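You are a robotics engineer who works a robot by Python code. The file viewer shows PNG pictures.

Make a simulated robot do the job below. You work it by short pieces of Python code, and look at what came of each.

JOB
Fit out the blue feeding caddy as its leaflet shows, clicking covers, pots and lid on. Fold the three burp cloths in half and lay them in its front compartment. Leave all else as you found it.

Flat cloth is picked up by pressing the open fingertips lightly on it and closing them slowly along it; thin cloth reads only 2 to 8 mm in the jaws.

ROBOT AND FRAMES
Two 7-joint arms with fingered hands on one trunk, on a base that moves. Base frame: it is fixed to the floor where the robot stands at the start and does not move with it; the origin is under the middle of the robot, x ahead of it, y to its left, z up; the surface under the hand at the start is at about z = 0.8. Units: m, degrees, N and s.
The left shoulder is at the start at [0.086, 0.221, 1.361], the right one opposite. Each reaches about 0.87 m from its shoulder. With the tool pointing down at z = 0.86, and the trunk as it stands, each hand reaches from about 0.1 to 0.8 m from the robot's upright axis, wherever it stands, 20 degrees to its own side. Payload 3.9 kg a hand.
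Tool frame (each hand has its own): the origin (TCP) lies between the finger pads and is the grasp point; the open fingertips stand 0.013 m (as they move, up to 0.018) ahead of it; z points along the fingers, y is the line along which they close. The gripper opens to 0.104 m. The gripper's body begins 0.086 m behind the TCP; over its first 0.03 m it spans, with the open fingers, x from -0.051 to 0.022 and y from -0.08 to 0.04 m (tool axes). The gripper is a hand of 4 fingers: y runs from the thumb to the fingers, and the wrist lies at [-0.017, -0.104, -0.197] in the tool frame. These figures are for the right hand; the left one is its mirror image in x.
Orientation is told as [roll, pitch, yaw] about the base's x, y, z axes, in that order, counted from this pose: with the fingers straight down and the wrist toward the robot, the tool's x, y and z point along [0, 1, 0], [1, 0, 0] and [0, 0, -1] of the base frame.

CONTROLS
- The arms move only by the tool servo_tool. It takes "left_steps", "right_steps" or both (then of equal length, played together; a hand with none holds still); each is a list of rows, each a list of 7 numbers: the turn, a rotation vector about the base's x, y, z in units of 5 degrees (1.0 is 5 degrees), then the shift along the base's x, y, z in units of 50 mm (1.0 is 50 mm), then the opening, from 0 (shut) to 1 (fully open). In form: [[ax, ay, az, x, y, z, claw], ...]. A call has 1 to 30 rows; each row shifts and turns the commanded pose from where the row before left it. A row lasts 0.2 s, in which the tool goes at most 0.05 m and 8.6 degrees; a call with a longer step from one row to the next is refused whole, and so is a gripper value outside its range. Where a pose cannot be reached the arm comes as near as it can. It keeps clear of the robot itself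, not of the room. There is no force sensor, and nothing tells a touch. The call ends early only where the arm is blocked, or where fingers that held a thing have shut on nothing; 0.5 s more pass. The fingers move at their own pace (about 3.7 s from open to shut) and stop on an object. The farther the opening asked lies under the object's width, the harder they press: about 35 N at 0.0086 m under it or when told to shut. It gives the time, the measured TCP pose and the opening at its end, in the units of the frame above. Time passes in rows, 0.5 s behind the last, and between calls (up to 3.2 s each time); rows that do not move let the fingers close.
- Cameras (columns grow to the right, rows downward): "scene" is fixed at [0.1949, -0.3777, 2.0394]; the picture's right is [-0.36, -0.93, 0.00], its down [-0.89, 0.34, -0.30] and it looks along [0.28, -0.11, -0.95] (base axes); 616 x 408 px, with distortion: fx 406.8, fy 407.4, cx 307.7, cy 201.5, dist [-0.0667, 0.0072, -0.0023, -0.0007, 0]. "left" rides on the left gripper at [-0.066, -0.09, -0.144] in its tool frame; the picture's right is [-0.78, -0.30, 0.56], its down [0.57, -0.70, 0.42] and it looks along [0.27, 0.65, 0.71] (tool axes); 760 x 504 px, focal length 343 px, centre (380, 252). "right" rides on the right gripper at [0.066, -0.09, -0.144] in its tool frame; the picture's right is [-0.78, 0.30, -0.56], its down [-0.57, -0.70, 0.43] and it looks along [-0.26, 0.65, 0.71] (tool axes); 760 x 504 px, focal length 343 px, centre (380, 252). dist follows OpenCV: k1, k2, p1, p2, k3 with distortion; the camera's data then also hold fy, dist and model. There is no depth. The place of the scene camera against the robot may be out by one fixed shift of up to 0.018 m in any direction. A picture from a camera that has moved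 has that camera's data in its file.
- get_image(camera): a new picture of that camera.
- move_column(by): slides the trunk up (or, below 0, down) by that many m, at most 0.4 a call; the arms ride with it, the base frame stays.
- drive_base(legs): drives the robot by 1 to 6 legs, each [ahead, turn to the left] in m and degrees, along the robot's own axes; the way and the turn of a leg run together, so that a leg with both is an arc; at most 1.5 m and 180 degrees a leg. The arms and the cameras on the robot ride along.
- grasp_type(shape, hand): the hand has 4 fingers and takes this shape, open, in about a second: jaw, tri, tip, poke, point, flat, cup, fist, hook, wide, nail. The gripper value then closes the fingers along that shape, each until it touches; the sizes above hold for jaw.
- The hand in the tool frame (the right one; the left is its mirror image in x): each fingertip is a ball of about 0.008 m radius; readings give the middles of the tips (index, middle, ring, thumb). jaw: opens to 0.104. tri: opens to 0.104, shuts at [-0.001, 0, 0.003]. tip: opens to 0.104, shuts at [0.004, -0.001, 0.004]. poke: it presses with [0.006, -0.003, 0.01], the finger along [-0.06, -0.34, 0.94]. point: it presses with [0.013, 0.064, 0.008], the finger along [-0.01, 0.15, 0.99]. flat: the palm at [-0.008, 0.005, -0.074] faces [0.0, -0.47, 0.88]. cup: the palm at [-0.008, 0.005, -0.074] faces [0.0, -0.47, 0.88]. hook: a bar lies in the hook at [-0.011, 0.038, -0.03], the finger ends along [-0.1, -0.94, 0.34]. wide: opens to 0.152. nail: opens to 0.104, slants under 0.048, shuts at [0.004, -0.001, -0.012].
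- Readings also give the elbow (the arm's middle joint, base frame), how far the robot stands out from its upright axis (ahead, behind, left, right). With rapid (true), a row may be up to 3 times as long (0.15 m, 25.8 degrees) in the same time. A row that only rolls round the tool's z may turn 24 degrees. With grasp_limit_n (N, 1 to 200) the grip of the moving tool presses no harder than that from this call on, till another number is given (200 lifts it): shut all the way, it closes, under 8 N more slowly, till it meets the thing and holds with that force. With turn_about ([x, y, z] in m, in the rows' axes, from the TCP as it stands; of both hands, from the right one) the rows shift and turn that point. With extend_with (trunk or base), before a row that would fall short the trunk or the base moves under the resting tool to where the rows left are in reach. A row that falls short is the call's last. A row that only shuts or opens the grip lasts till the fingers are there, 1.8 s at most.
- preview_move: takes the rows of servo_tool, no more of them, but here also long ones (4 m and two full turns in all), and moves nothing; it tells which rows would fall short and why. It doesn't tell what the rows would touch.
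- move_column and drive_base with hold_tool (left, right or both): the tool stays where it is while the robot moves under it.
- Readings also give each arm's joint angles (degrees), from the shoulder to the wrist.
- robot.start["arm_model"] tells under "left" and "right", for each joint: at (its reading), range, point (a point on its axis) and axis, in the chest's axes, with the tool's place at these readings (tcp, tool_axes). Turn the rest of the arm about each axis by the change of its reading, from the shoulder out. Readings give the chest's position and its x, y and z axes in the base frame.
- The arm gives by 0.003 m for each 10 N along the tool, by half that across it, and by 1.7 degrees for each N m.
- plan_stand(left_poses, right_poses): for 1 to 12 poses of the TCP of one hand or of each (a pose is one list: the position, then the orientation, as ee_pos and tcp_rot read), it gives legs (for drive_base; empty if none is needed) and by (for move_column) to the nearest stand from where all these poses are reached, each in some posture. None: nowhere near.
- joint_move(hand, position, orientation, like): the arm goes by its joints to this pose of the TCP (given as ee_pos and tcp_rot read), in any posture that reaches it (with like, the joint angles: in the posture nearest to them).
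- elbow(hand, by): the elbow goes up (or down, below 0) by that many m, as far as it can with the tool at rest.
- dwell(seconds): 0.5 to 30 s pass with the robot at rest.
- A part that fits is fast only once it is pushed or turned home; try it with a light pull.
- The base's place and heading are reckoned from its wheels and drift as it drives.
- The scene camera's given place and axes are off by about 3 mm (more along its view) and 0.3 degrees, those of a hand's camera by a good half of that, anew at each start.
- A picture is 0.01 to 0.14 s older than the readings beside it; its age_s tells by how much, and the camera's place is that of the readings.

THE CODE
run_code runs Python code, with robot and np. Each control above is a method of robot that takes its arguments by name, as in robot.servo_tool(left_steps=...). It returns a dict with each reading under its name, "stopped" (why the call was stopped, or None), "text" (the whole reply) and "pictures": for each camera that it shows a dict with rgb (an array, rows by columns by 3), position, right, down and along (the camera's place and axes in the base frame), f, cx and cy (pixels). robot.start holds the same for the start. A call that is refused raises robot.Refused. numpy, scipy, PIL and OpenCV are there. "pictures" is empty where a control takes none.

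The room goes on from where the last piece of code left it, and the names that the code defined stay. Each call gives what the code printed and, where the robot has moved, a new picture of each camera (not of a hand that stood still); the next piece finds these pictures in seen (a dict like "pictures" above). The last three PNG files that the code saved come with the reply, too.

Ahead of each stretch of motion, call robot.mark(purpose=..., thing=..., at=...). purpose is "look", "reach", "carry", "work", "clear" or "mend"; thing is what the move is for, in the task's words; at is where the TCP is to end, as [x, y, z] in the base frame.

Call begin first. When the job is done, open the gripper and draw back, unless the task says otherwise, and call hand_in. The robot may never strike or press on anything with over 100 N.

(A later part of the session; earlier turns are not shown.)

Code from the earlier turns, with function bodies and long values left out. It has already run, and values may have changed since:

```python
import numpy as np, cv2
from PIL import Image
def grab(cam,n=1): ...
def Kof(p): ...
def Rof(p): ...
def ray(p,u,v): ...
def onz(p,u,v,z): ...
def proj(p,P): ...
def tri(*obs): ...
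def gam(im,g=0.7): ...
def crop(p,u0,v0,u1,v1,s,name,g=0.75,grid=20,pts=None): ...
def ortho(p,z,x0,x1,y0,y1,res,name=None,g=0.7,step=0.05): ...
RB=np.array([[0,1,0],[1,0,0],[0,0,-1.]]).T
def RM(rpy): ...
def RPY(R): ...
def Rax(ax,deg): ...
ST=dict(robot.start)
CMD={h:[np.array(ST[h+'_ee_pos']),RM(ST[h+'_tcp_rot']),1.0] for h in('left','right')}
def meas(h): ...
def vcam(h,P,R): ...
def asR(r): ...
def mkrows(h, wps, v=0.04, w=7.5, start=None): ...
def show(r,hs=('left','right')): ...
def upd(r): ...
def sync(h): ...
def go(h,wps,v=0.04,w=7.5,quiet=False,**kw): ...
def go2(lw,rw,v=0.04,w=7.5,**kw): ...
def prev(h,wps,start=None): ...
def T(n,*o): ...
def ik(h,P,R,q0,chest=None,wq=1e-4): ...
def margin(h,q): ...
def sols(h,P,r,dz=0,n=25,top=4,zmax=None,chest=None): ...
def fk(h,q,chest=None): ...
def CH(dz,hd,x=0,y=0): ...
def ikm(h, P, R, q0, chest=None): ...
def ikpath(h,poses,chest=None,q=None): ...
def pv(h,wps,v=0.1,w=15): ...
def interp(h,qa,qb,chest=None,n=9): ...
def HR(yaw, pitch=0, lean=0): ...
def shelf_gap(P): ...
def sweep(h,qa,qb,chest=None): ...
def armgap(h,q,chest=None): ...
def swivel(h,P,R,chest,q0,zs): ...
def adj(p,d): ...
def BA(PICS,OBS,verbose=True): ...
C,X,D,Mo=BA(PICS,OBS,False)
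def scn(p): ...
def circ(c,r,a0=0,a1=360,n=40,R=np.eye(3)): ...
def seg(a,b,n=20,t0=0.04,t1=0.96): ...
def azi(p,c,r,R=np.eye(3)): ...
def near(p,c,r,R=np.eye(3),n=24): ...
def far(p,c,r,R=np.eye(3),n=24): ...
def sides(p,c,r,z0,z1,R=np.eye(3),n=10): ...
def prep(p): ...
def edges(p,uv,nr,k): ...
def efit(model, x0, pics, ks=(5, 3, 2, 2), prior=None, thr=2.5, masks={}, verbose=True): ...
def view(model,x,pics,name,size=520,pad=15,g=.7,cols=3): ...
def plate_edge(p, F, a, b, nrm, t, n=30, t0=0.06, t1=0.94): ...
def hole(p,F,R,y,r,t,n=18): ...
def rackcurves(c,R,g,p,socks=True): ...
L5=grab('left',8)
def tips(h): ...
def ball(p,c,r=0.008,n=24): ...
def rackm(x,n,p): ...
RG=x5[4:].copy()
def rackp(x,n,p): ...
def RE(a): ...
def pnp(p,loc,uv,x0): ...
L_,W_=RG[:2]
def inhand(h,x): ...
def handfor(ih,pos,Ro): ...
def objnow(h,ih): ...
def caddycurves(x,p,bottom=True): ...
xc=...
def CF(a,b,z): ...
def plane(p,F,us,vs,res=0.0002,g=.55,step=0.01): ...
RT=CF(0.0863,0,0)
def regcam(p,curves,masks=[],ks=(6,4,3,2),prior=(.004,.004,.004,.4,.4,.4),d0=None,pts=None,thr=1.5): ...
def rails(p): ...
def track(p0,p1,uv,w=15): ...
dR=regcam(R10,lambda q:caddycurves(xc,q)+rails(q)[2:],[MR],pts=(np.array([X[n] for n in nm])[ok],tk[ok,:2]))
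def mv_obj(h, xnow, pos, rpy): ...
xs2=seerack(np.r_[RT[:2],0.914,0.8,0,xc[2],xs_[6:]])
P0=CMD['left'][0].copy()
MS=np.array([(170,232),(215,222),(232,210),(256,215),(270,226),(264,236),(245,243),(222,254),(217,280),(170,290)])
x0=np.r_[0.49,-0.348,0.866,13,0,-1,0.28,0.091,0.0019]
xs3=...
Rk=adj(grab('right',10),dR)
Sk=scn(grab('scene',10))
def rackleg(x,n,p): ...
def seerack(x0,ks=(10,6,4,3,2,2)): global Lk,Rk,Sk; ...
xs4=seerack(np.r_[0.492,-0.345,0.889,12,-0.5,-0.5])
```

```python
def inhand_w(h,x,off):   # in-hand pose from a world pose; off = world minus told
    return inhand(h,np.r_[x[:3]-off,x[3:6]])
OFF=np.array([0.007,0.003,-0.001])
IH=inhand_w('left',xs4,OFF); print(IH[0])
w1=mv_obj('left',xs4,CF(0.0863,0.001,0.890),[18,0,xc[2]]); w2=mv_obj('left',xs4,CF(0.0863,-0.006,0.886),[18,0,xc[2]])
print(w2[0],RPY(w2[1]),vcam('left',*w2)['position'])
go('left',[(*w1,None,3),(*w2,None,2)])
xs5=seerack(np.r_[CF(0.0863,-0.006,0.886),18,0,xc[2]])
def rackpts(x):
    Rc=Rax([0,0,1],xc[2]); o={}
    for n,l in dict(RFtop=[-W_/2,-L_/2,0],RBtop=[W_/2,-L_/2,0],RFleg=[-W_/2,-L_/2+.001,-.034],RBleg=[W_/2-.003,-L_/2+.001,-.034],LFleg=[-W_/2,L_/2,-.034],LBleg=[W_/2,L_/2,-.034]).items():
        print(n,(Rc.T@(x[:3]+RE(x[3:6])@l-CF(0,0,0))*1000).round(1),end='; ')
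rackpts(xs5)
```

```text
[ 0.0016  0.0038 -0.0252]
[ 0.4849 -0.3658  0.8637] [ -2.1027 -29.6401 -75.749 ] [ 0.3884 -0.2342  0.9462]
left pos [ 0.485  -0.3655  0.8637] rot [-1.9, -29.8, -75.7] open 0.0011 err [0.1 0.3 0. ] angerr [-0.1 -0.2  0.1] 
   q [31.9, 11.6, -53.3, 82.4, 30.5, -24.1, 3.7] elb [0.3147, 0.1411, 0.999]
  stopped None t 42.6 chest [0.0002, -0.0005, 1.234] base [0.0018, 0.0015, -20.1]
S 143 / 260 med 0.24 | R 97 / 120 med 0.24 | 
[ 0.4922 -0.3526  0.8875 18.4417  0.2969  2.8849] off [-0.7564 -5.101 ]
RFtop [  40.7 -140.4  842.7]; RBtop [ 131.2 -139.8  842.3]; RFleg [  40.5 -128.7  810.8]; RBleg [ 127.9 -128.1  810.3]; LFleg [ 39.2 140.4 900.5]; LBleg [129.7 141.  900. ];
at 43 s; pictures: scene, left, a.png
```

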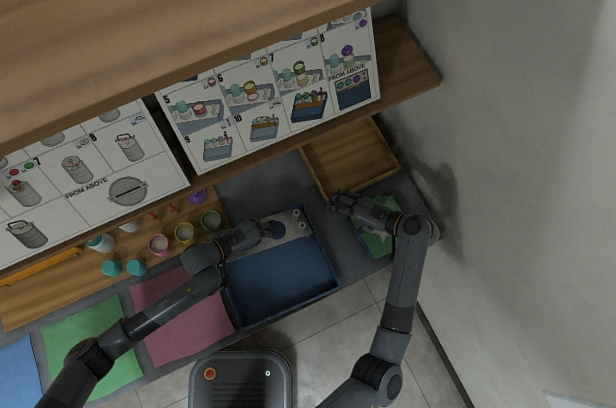

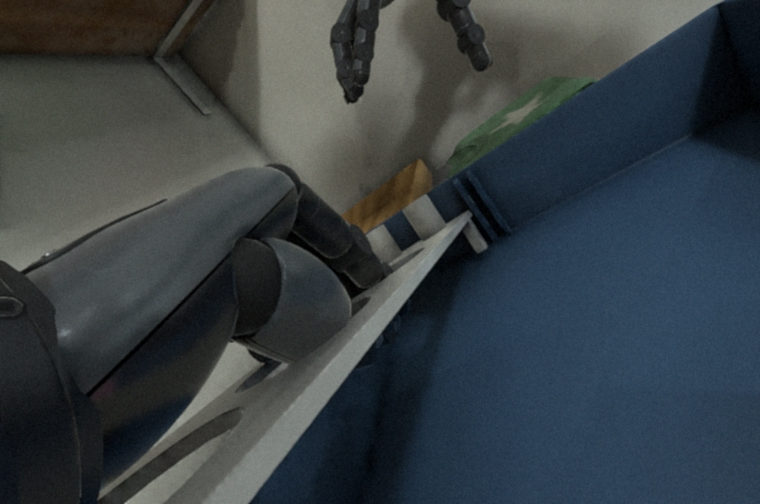

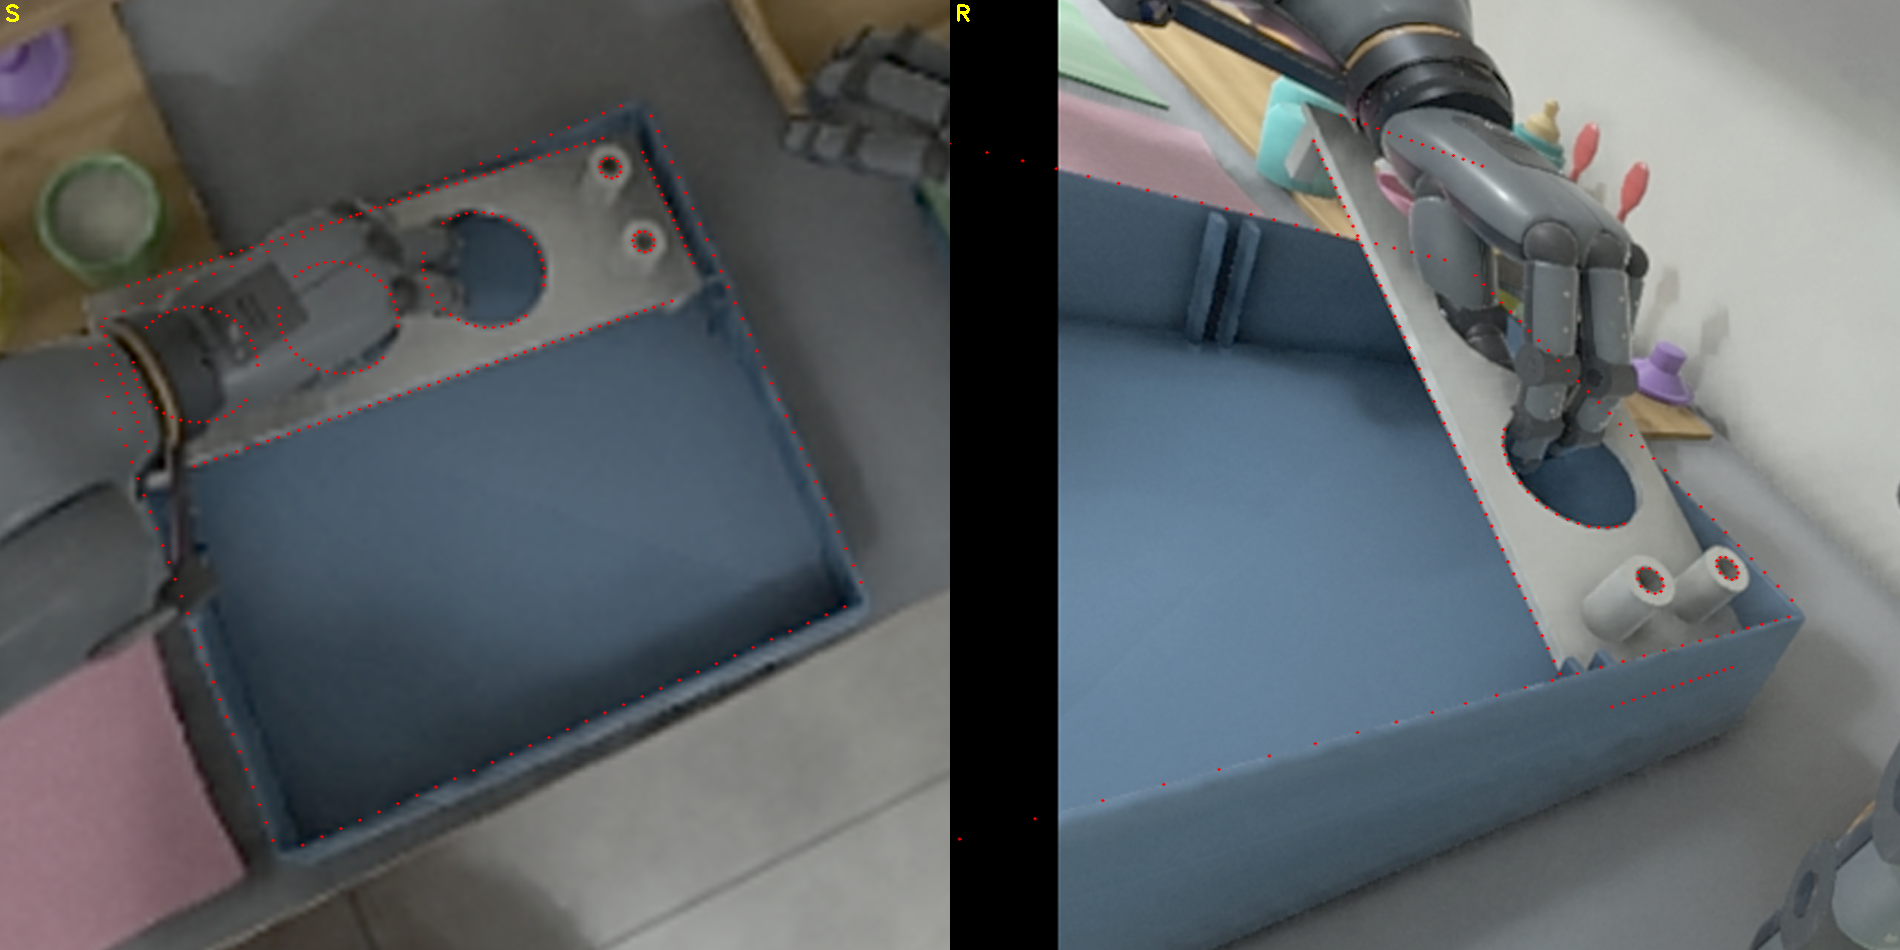

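```python
IH=inhand_w('left',xs5,OFF)
def rk(th): 
    t=np.radians(th); return CF(0.0866,-0.1427+0.1423*np.cos(t),0.8075+0.141*np.sin(t)+0.034*np.cos(t))
ws=[mv_obj('left',xs5,rk(th),[xs5[3],0,xc[2]-0.1]) for th in(18,14,10)]
go('left',[(*w,None,2) for w in ws],grasp_limit_n=8)
xs6=seerack(np.r_[rk(10),10,0,xc[2]]); rackpts(xs6)
crop(Rk,50,60,190,200,7,'b.png',g=.6)
```

```text
left pos [ 0.4862 -0.3634  0.8418] rot [-1.9, -29.9, -76.2] open 0.0 err [ 0.1 -0.2  0.2] angerr [-0.2  0.1  0.1] 
   q [32.2, 11.8, -55.0, 79.1, 32.9, -20.5, 1.8] elb [0.316, 0.1411, 1.0001]
  stopped None t 44.0 chest [-0.0002, -0.0005, 1.234] base [0.0018, 0.0015, -20.1]
S 146 / 260 med 0.24 | R 99 / 120 med 0.24 | 
[ 0.4927 -0.3491  0.8661 11.3235 -1.111   2.3697] off [-0.1793 -1.5859]
RFtop [  41.  -141.   837.3]; RBtop [ 131.4 -141.2  839. ]; RFleg [  41.7 -133.4  804.1]; RBleg [ 129.1 -133.6  805.8]; LFleg [ 41.3 144.8 859.8]; LBleg [131.7 144.5 861.6];
at 44 s; pictures: scene, left, a.png, b.png
```

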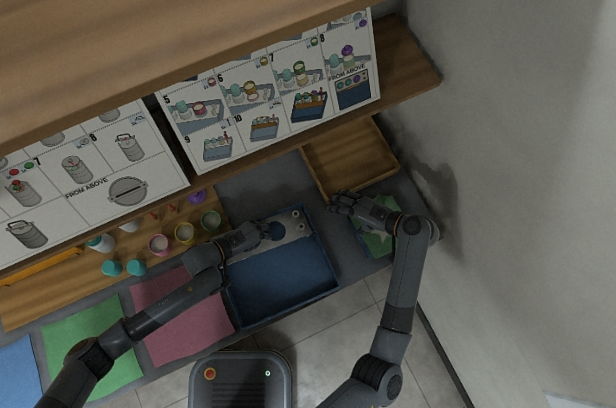

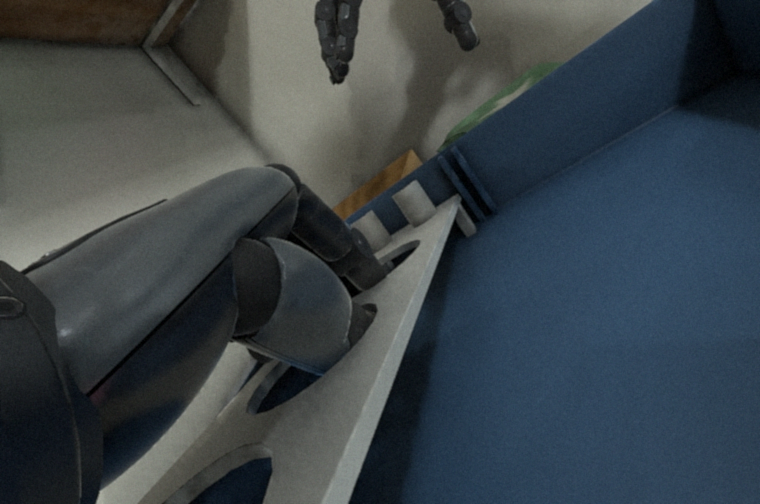

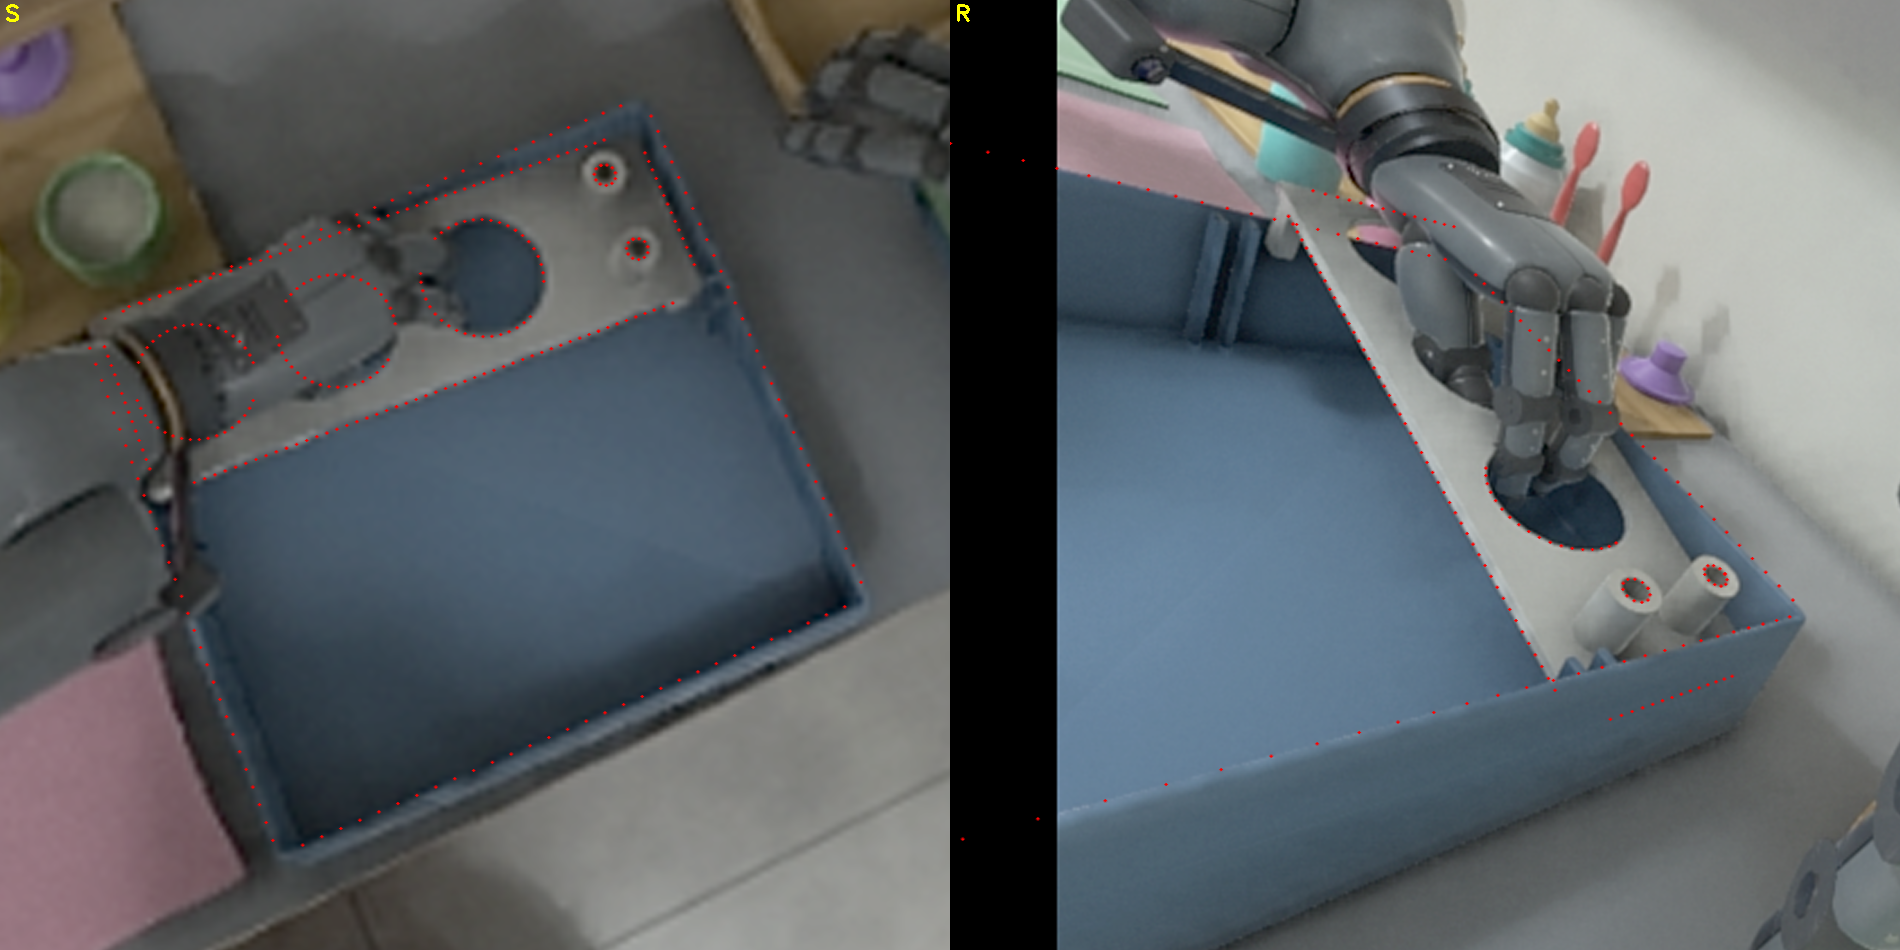

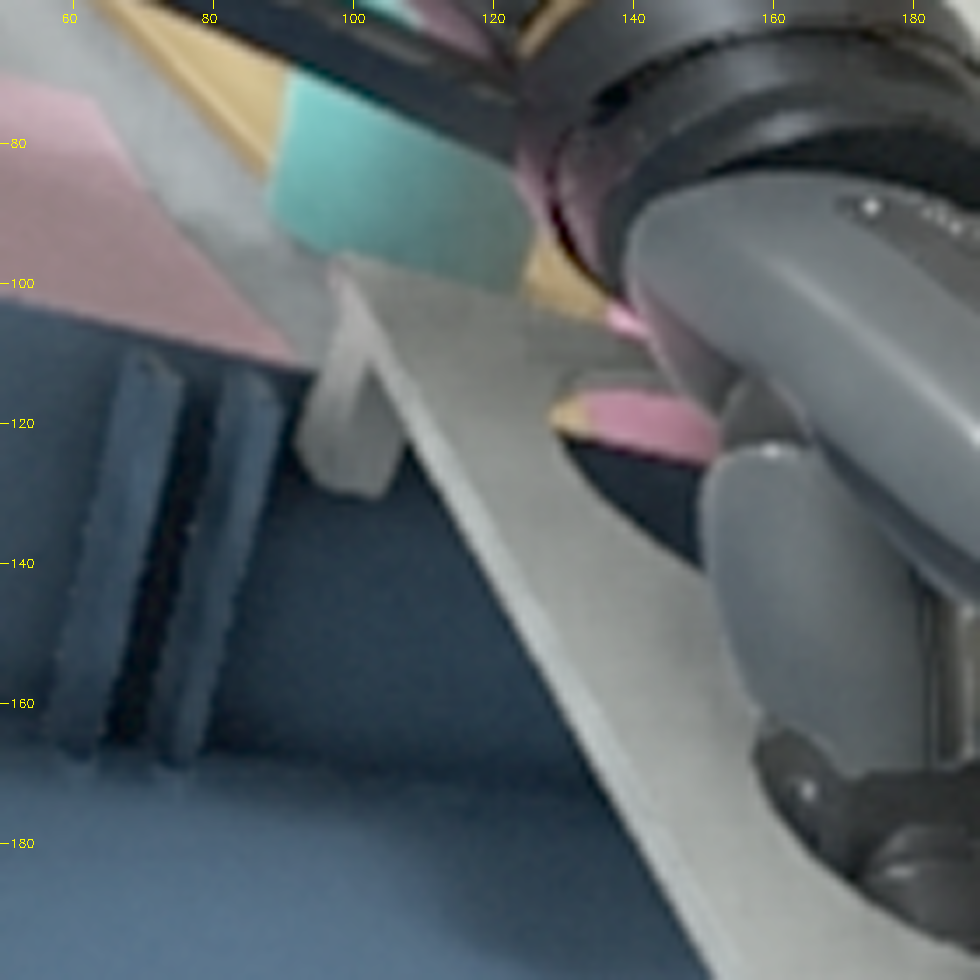

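```python
robot.mark(purpose='carry',thing='rack',at=[0.486,-0.363,0.819])
P0=CMD['left'][0].copy()
go('left',[(P0+[-0.0007,0.0002,-0.012],None,None,3),(P0+[-0.0007,0.0008,-0.023],None,None,3)])
MS=np.array([(170,232),(215,225),(232,213),(256,217),(272,228),(266,240),(245,247),(226,256),(222,285),(170,295)])
xs7=seerack(np.r_[CF(0.086,0,0.843),2,0,xc[2]]); rackpts(xs7)
```

```text
left pos [ 0.4858 -0.3626  0.8188] rot [-1.7, -29.4, -76.3] open 0.0 err [ 0.4 -0.2  0.2] angerr [0.3 0.  0.1] 
   q [32.3, 10.9, -56.3, 75.4, 33.8, -17.7, 0.4] elb [0.3141, 0.1361, 0.9989]
  stopped None t 45.7 chest [-0.0002, -0.0006, 1.234] base [0.0018, 0.0015, -20.1]
S 149 / 260 med 0.25 | R 103 / 120 med 0.25 | 
[ 0.4926 -0.348   0.8443  2.0856 -1.3809  2.6814] off [-0.2935 -0.4275]
RFtop [  41.3 -142.8  838.1]; RBtop [ 131.7 -142.5  840.3]; RFleg [  42.1 -140.5  804.1]; RBleg [ 129.5 -140.3  806.3]; LFleg [ 41.1 142.9 814.5]; LBleg [131.5 143.2 816.6];
at 46 s; pictures: scene, left, a.png
```

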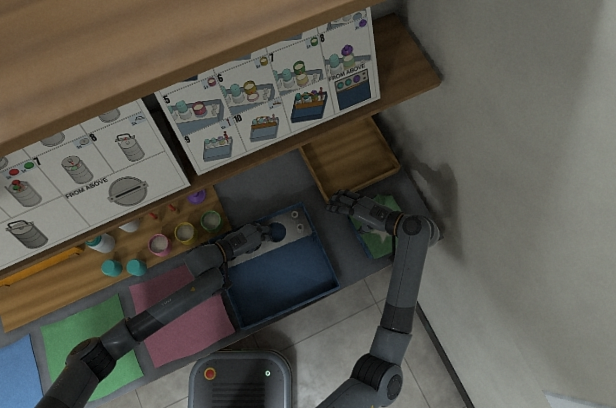

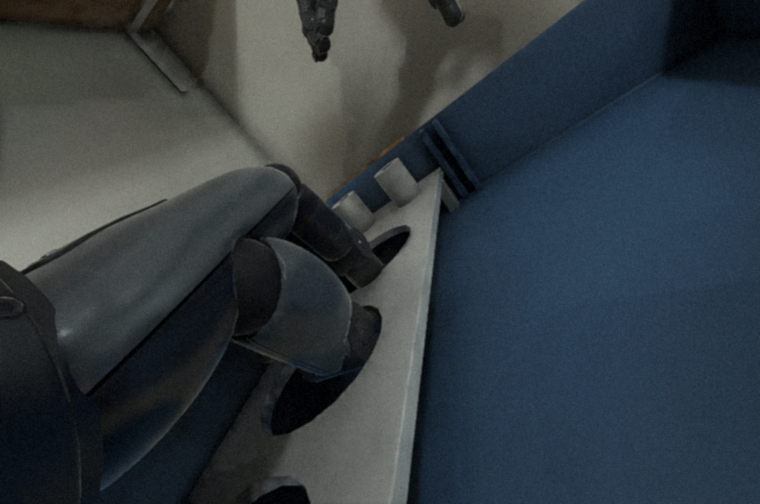

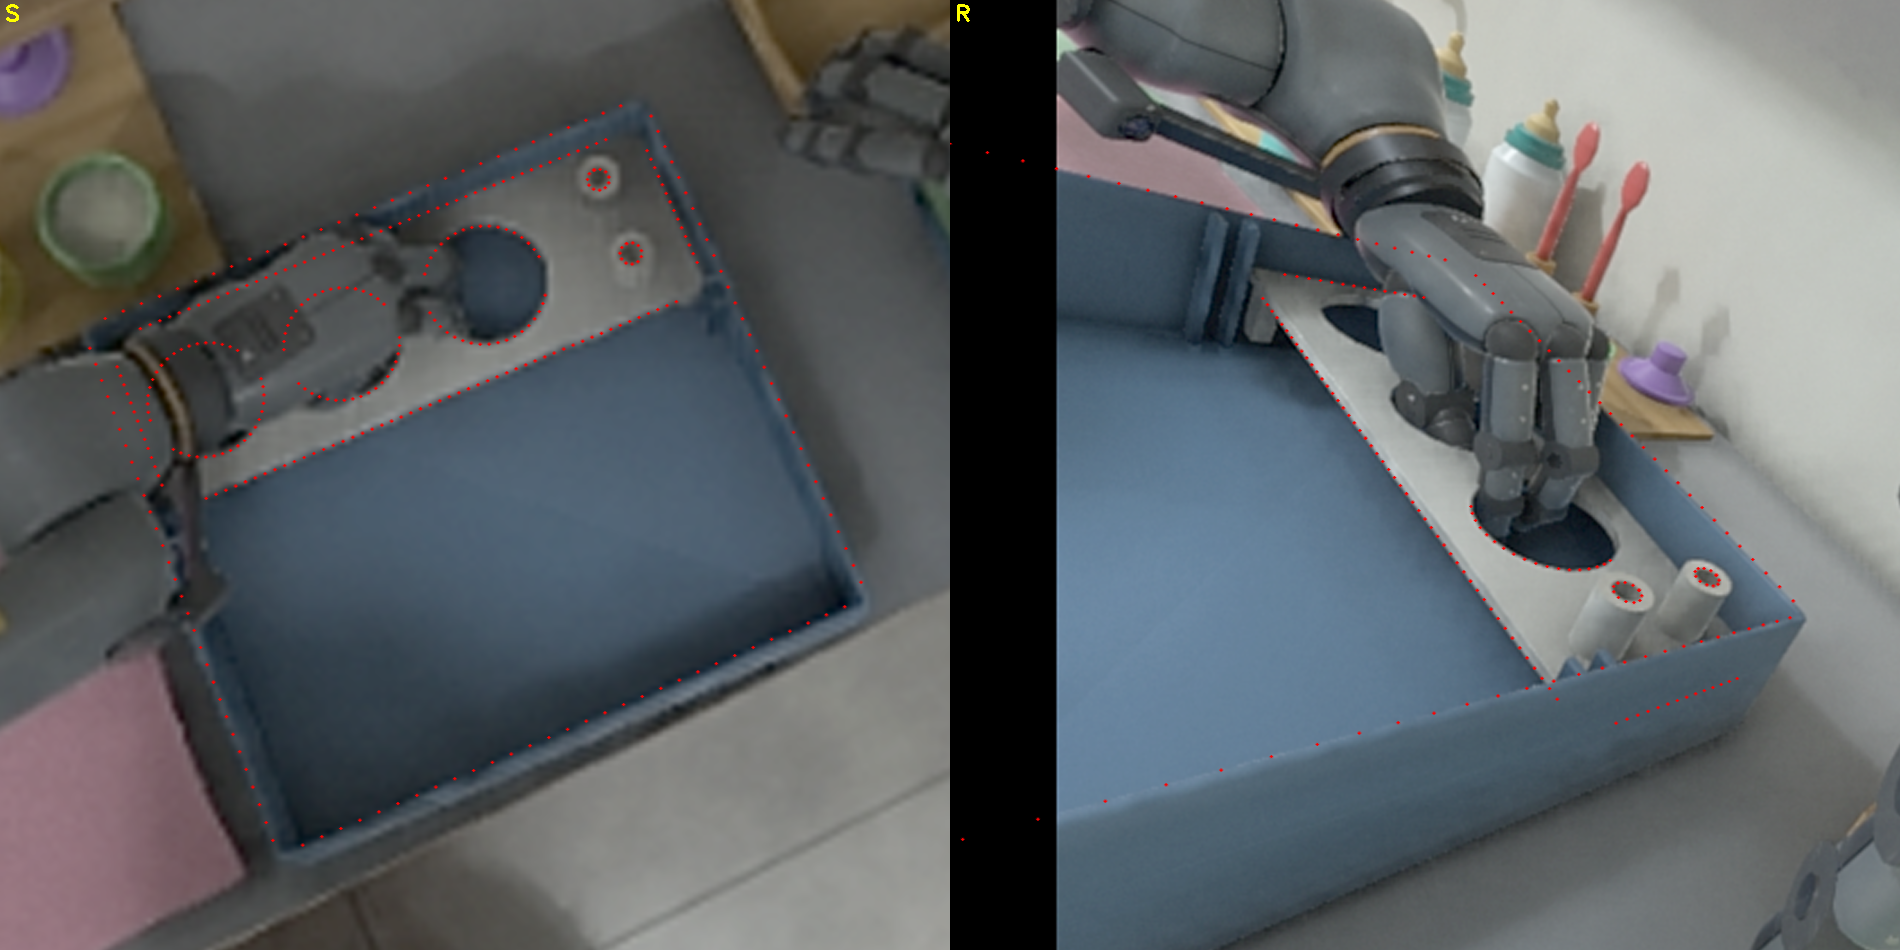

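```python
web=CF(0.086,-0.002,0.837)-OFF
robot.mark(purpose='clear',thing='rack',at=[0.48,-0.33,0.91])
P0=CMD['left'][0].copy(); R1_=HR(-82,-10)
go('left',[(P0+[0,0,0.002],None,0.36,4),(web+R1_[:,2]*0.012,R1_,0.36,5),(web-R1_[:,2]*0.02,None,0.36,3),([0.475,-0.32,0.91],None,0.36,2)],grasp_limit_n=20)
MS=np.array([(150,232),(215,215),(245,210),(256,217),(262,228),(256,240),(245,247),(226,256),(222,285),(170,295)])
xs8=seerack(np.r_[CF(0.086,0,0.839),0,0,xc[2]]); rackpts(xs8)
L12=grab('left',6)
```

```text
left pos [ 0.4752 -0.3187  0.9097] rot [0.2, -10.2, -82.0] open 0.0384 err [ 0.2  1.3 -0.3] angerr [-0.2 -0.2  0. ] 
   q [43.8, 21.1, -55.8, 95.0, 42.9, -51.5, 7.0] elb [0.3741, 0.1552, 1.0489]
  stopped None t 50.0 chest [-0.0001, -0.0003, 1.234] base [0.0018, 0.0015, -20.1]
S 171 / 260 med 0.24 | R 104 / 120 med 0.25 | 
[ 0.4923 -0.3463  0.8395  0.2919 -1.1561  2.9933] off [-0.6569  1.2696]
RFtop [  41.7 -141.4  837.9]; RBtop [ 132.1 -140.6  839.7]; RFleg [  42.4 -140.2  803.9]; RBleg [ 129.8 -139.5  805.7]; LFleg [ 40.  143.4 805.4]; LBleg [130.4 144.2 807.2];
at 50 s; pictures: scene, left, a.png
```

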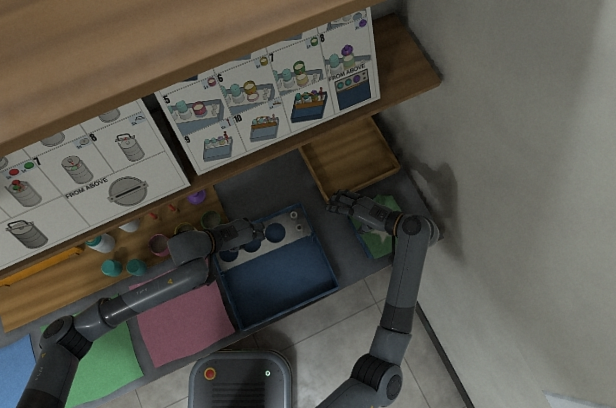

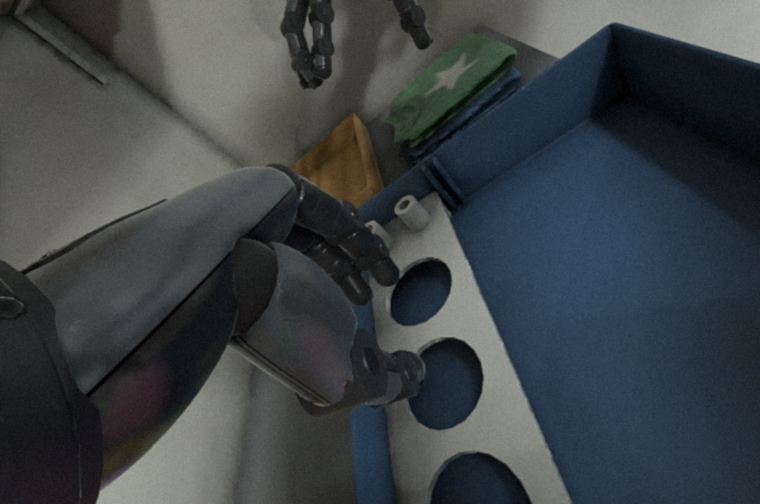

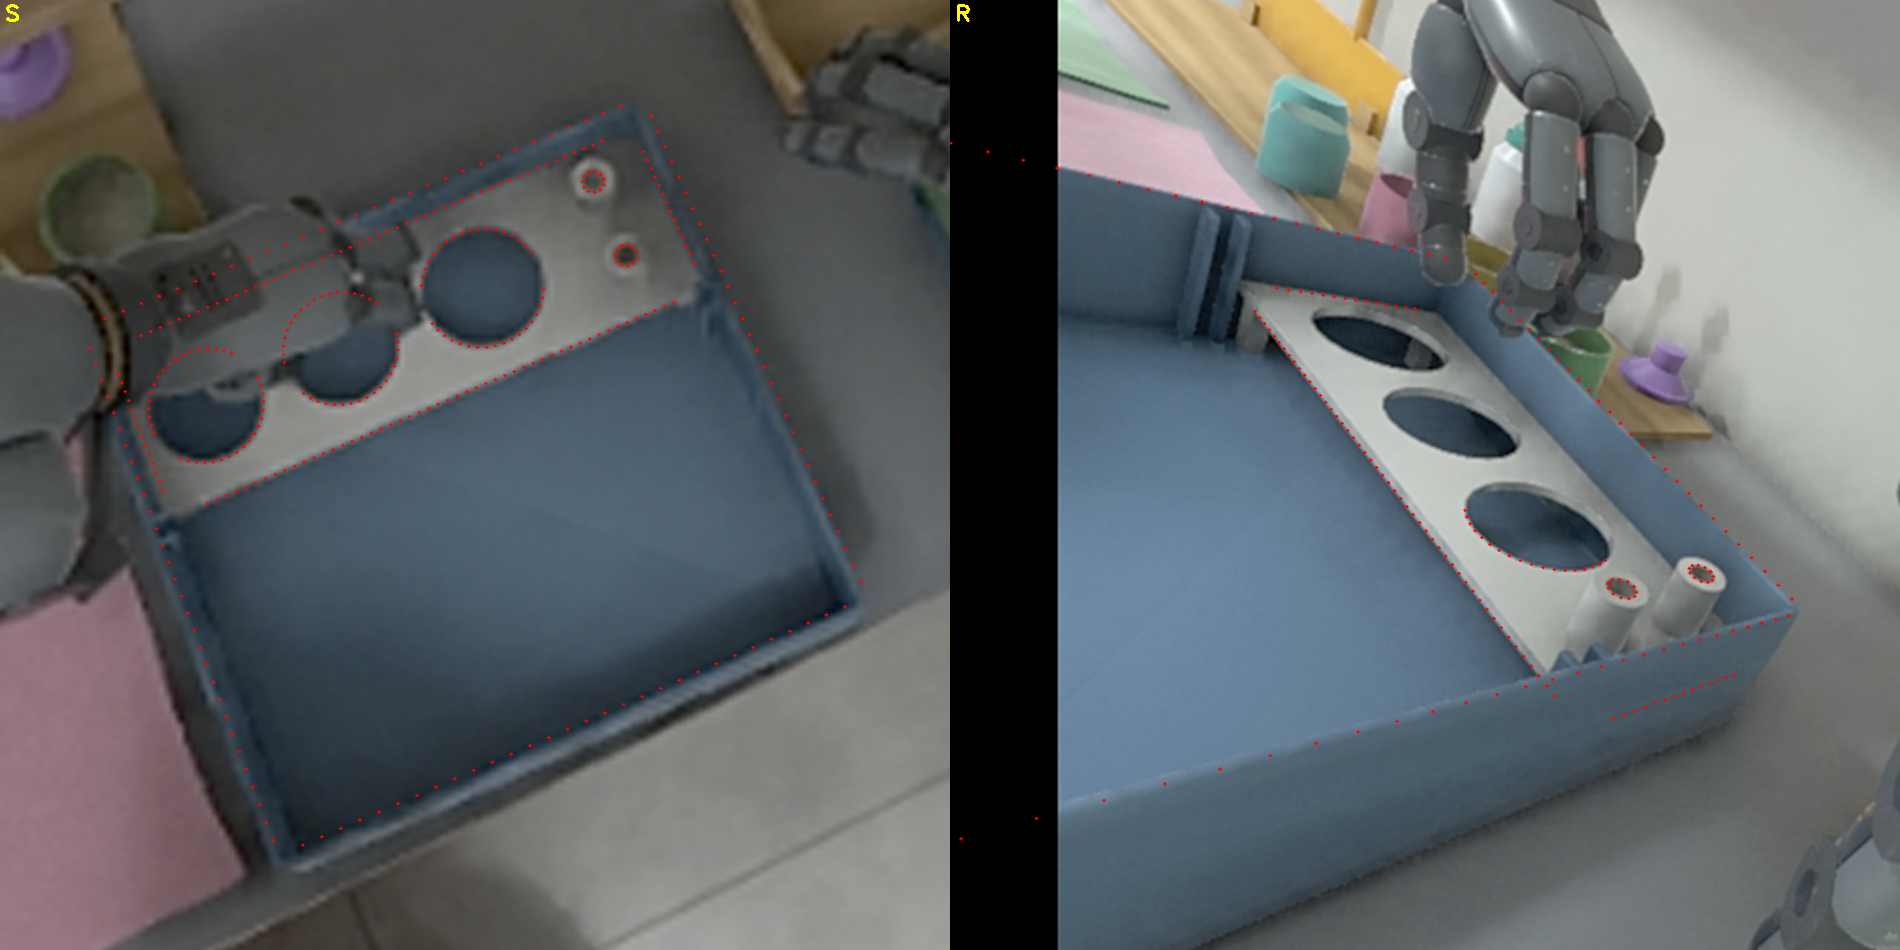

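```python
XR=xs8.copy()
def prof(p,c,z0,z1,hw=0.04,res=0.0002):
    d=np.array(c[:2])-p['position'][:2]; d/=np.linalg.norm(d); t=np.array([d[1],-d[0],0])
    return plane(p,lambda u,v:np.array([c[0],c[1],0])+t*u+[0,0,v],(-hw,hw),(z1,z0),res,g=.75)
ims=[prof(C['R1'],X['teatL'],0.795,0.945),prof(C['R2'],X['teatL'],0.795,0.945),prof(C['R1'],[0.542,0.044],0.795,0.945),prof(C['R1'],X['pinkrim'],0.795,0.945),prof(C['R2'],X['knob'],0.795,0.945)]
Image.fromarray(np.hstack(ims)).save('a.png')
ims=[prof(C['L0'],X['sp2'],0.795,0.96,0.03),prof(C['R2'],X['sp2'],0.795,0.96,0.03),prof(C['L4'],X['sp2'],0.795,0.96,0.03),prof(C['R1'],X['knob'],0.795,0.96),prof(C['L0'],X['knob'],0.795,0.96)]
Image.fromarray(np.hstack(ims)).save('b.png')
for k,uvs in (('R0',[(280,18),(420,132)]),('R2',[(310,222),(390,297)]),('L0',[(740,22),(655,88)]),('L3',[(405,5),(385,50)]),('L2',[(425,140),(398,200)])):
    for uv in uvs:
        P=onz(C[k],*uv,0.803); print(k,P, 'wall x at y=0: %.4f'%(P[0]+0.082*P[1]))
ortho(C['L0'],0.803,0.6,0.8,-0.4,0.15,0.0004,'c.png',step=0.02);
```

```text
R0 [ 0.742  -0.2698  0.803 ] wall x at y=0: 0.7198
R0 [ 0.7659 -0.5212  0.803 ] wall x at y=0: 0.7232
R2 [ 0.7483 -0.2802  0.803 ] wall x at y=0: 0.7254
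R2 [ 0.761  -0.4781  0.803 ] wall x at y=0: 0.7218
L0 [ 0.7507 -0.3363  0.803 ] wall x at y=0: 0.7232
L0 [ 0.7454 -0.2601  0.803 ] wall x at y=0: 0.7241
L3 [ 0.7461 -0.4498  0.803 ] wall x at y=0: 0.7092
L3 [ 0.7497 -0.327   0.803 ] wall x at y=0: 0.7229
L2 [ 0.751  -0.4957  0.803 ] wall x at y=0: 0.7104
L2 [ 0.7343 -0.3127  0.803 ] wall x at y=0: 0.7086
at 50 s; pictures: a.png, b.png, c.png
```

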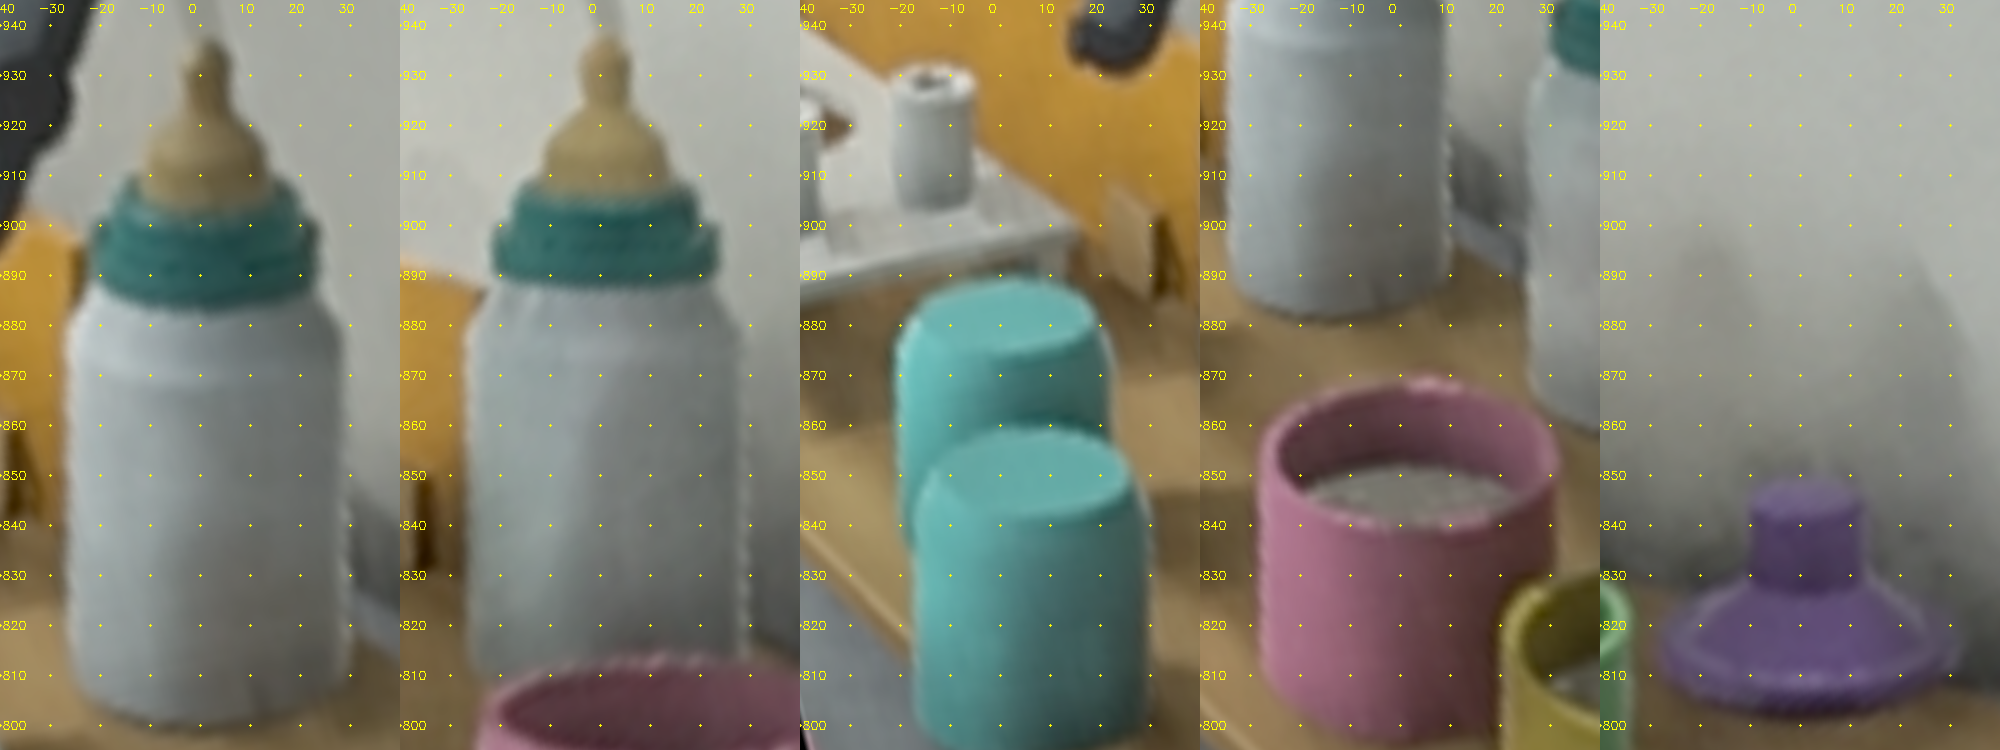

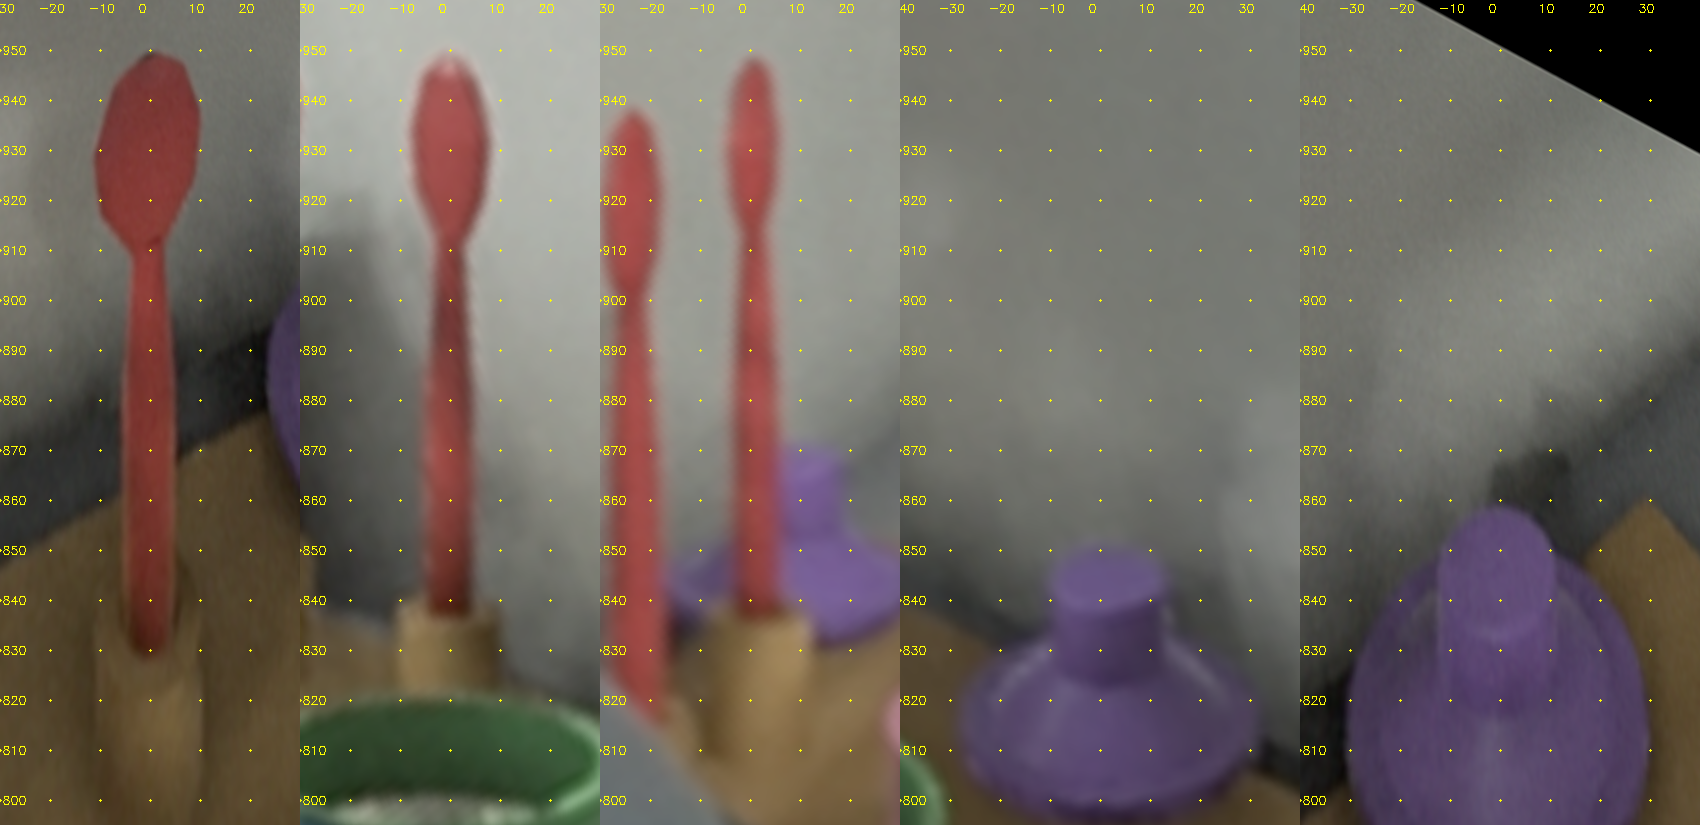

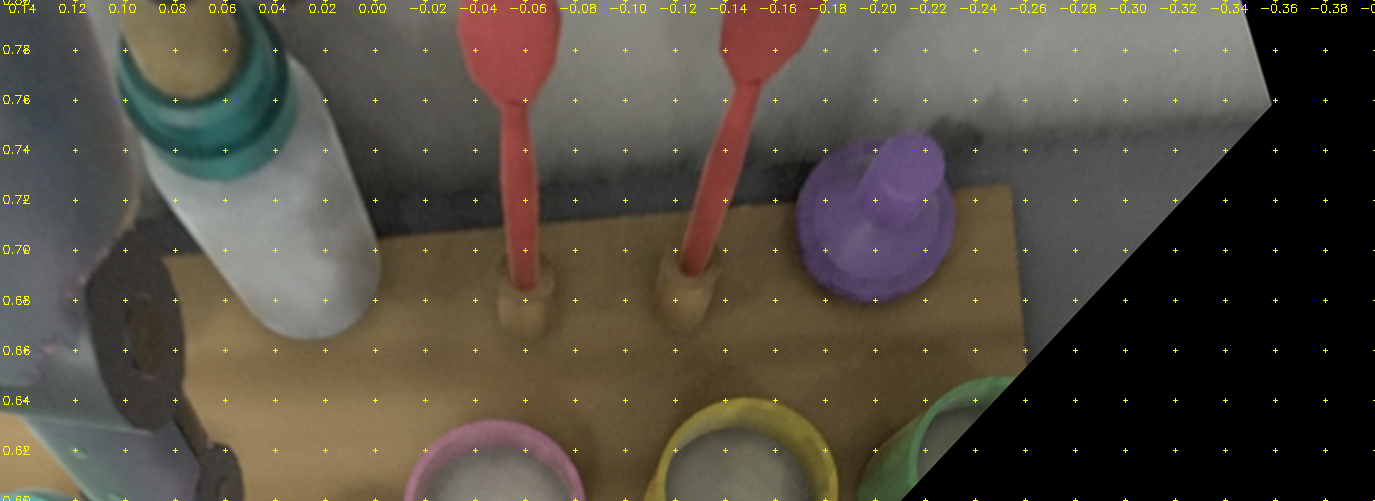

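```python
def HL(yaw,lean=0,pitch=0):
    # left hand: lean>0 swings the wrist to the index side (away from the wall at yaw -85)
    return Rax([0,0,1],yaw)@Rax([1,0,0],lean)@Rax([0,1,0],pitch)@RB
print(HL(-85,20)[:,2])
def chk(h,poses,q=None):
    q=np.array(ST[h+'_joint angles'] if q is None else q,float)
    for w in poses:
        q,e=ik(h,np.array(w[0]),w[1],q,None,wq=3e-4); pts=fk(h,q)[2]; R=asR(w[1])
        W=np.array(w[0])+np.array([[.051,.04,-.07],[.045,.02,-.04],[.02,.04,0],[.062,-.104,-.197],[.045,-.065,-.145]])@R.T
        print('  ',np.round(w[0],3),'err %.3f m%.0f'%(e,margin(h,q)),q.round(),'elb',pts[3].round(2),'shelf',armgap(h,q)[0],'wall %.3f'%(0.722-0.082*W[:,1]-W[:,0]).min())
Rb=HL(-86,15)
B1=np.array([0.6504,0.1125,0.893]); B2=np.array([0.6866,0.0244,0.893])
chk('left',[([0.49,-0.15,0.93],HL(-82,5)),([0.55,0.05,0.925],Rb),(B1-0.04*Rb[:,2]-[0.02,0,0],Rb),(B1,Rb),(B1+[-0.02,0,0.057],Rb),([0.52,0.05,0.955],HL(-75,15)),([0.487,-0.31,0.975],HL(-55,15)),([0.487,-0.31,0.89],HL(-55,15))])
Rb2=HL(-88,24)
chk('left',[(B2-0.04*Rb2[:,2],Rb2),(B2,Rb2),(B2+[-0.02,0,0.057],Rb2),([0.52,-0.03,0.955],HL(-75,24)),([0.487,-0.24,0.975],HL(-55,24))])
```

```text
[ 0.3407  0.0298 -0.9397]
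   [ 0.49 -0.15  0.93] err 0.000 m24 [ 35.  46. -49. 120.  49. -64.   4.] elb [0.37 0.29 1.08] shelf 0.062 wall 0.197
   [0.55  0.05  0.925] err 0.001 m16 [  9.  77. -26. 128.  70. -45. -25.] elb [0.29 0.43 1.16] shelf 0.064 wall 0.135
   [0.62  0.112 0.932] err 0.000 m30 [ 11.  76. -20. 114.  87. -50. -45.] elb [0.3  0.42 1.16] shelf 0.041 wall 0.060
   [0.65  0.112 0.893] err 0.000 m40 [ 16.  69. -25. 104.  86. -50. -51.] elb [0.31 0.4  1.13] shelf 0.072 wall 0.029
   [0.63  0.112 0.95 ] err 0.000 m32 [ 13.  76. -19. 112.  89. -52. -45.] elb [0.3  0.42 1.17] shelf 0.024 wall 0.049
   [0.52  0.05  0.955] err 0.001 m6 [ -2.  69. -15. 138.  54. -56.  -8.] elb [0.26 0.43 1.12] shelf 0.042 wall 0.160
   [ 0.487 -0.31   0.975] err 0.001 m29 [ 49.   7. -55.  93.  13. -86.  32.] elb [0.36 0.08 1.05] shelf 0.098 wall 0.213
   [ 0.487 -0.31   0.89 ] err 0.000 m30 [ 43.   7. -60.  86.   8. -75.  35.] elb [0.34 0.1  1.03] shelf 0.147 wall 0.213
   [0.67  0.024 0.93 ] err 0.001 m37 [ 27.  64. -35. 107.  69. -47. -39.] elb [0.35 0.37 1.13] shelf 0.065 wall 0.026
   [0.687 0.024 0.893] err 0.000 m44 [ 28.  60. -38. 100.  69. -44. -43.] elb [0.35 0.35 1.11] shelf 0.093 wall 0.009
   [0.667 0.024 0.95 ] err 0.000 m35 [ 28.  66. -33. 109.  71. -48. -37.] elb [0.35 0.37 1.14] shelf 0.046 wall 0.029
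   [ 0.52  -0.03   0.955] err 0.001 m8 [ 13.  56. -35. 136.  29. -65.   1.] elb [0.3  0.37 1.07] shelf 0.067 wall 0.176
   [ 0.487 -0.24   0.975] err 0.001 m23 [ 42.  15. -57. 106.   5. -92.  28.] elb [0.35 0.13 1.03] shelf 0.12 wall 0.219
at 50 s; pictures: none, as the robot has not moved
```

```python
robot.mark(purpose='reach',thing='bottle',at=B1.tolist())
go('left',[([0.52,-0.15,0.925],HL(-82,5),0.66),([0.575,0.07,0.925],Rb,0.66),([0.615,0.1115,0.918],Rb,0.66,2)])
print(armgap('left',ST['left_joint angles']))
L13=grab('left',6)
def bottlecurves(c,R,p,body=True):
    Z=lambda h:np.array(c)+R[:,2]*h   # c: middle of the base
    cs=[near(p,Z(0.082),0.0222,R,14),far(p,Z(0.091),0.0225,R,12)]+sides(p,c,0.0225,0.083,0.090,R,4)
    if body: cs+=sides(p,c,0.027,0.008,0.066,R,12)+[near(p,Z(0.002),0.0265,R,16)]
    cs+=[ball(p,Z(0.1235),0.005,10),near(p,Z(0.098),0.013,R,8)]
    return cs
def botm(x,n,p): return bottlecurves(x[:3],RE([x[3],x[4],0]),p)
view(botm,np.r_[B1[:2],0.808,0,0],dict(L13=L13,R1=C['R1'],L5=C.get('L5',L5)),'a.png',size=640,pad=30)
```

```text
left pos [0.6158 0.1126 0.9185] rot [15.1, -0.1, -85.8] open 0.0676 err [0.8 1.1 0.5] angerr [-0.1 -0.1  0.2] 
   q [12.7, 79.9, -25.5, 114.2, 88.9, -44.1, -44.7] elb [0.299, 0.425, 1.1802]
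  stopped None t 53.0 chest [0.0002, 0.0003, 1.2342] base [0.0018, 0.0015, -20.1]
(0.049, array([0.527, 0.177, 1.126]))
at 53 s; pictures: scene, left, a.png
```

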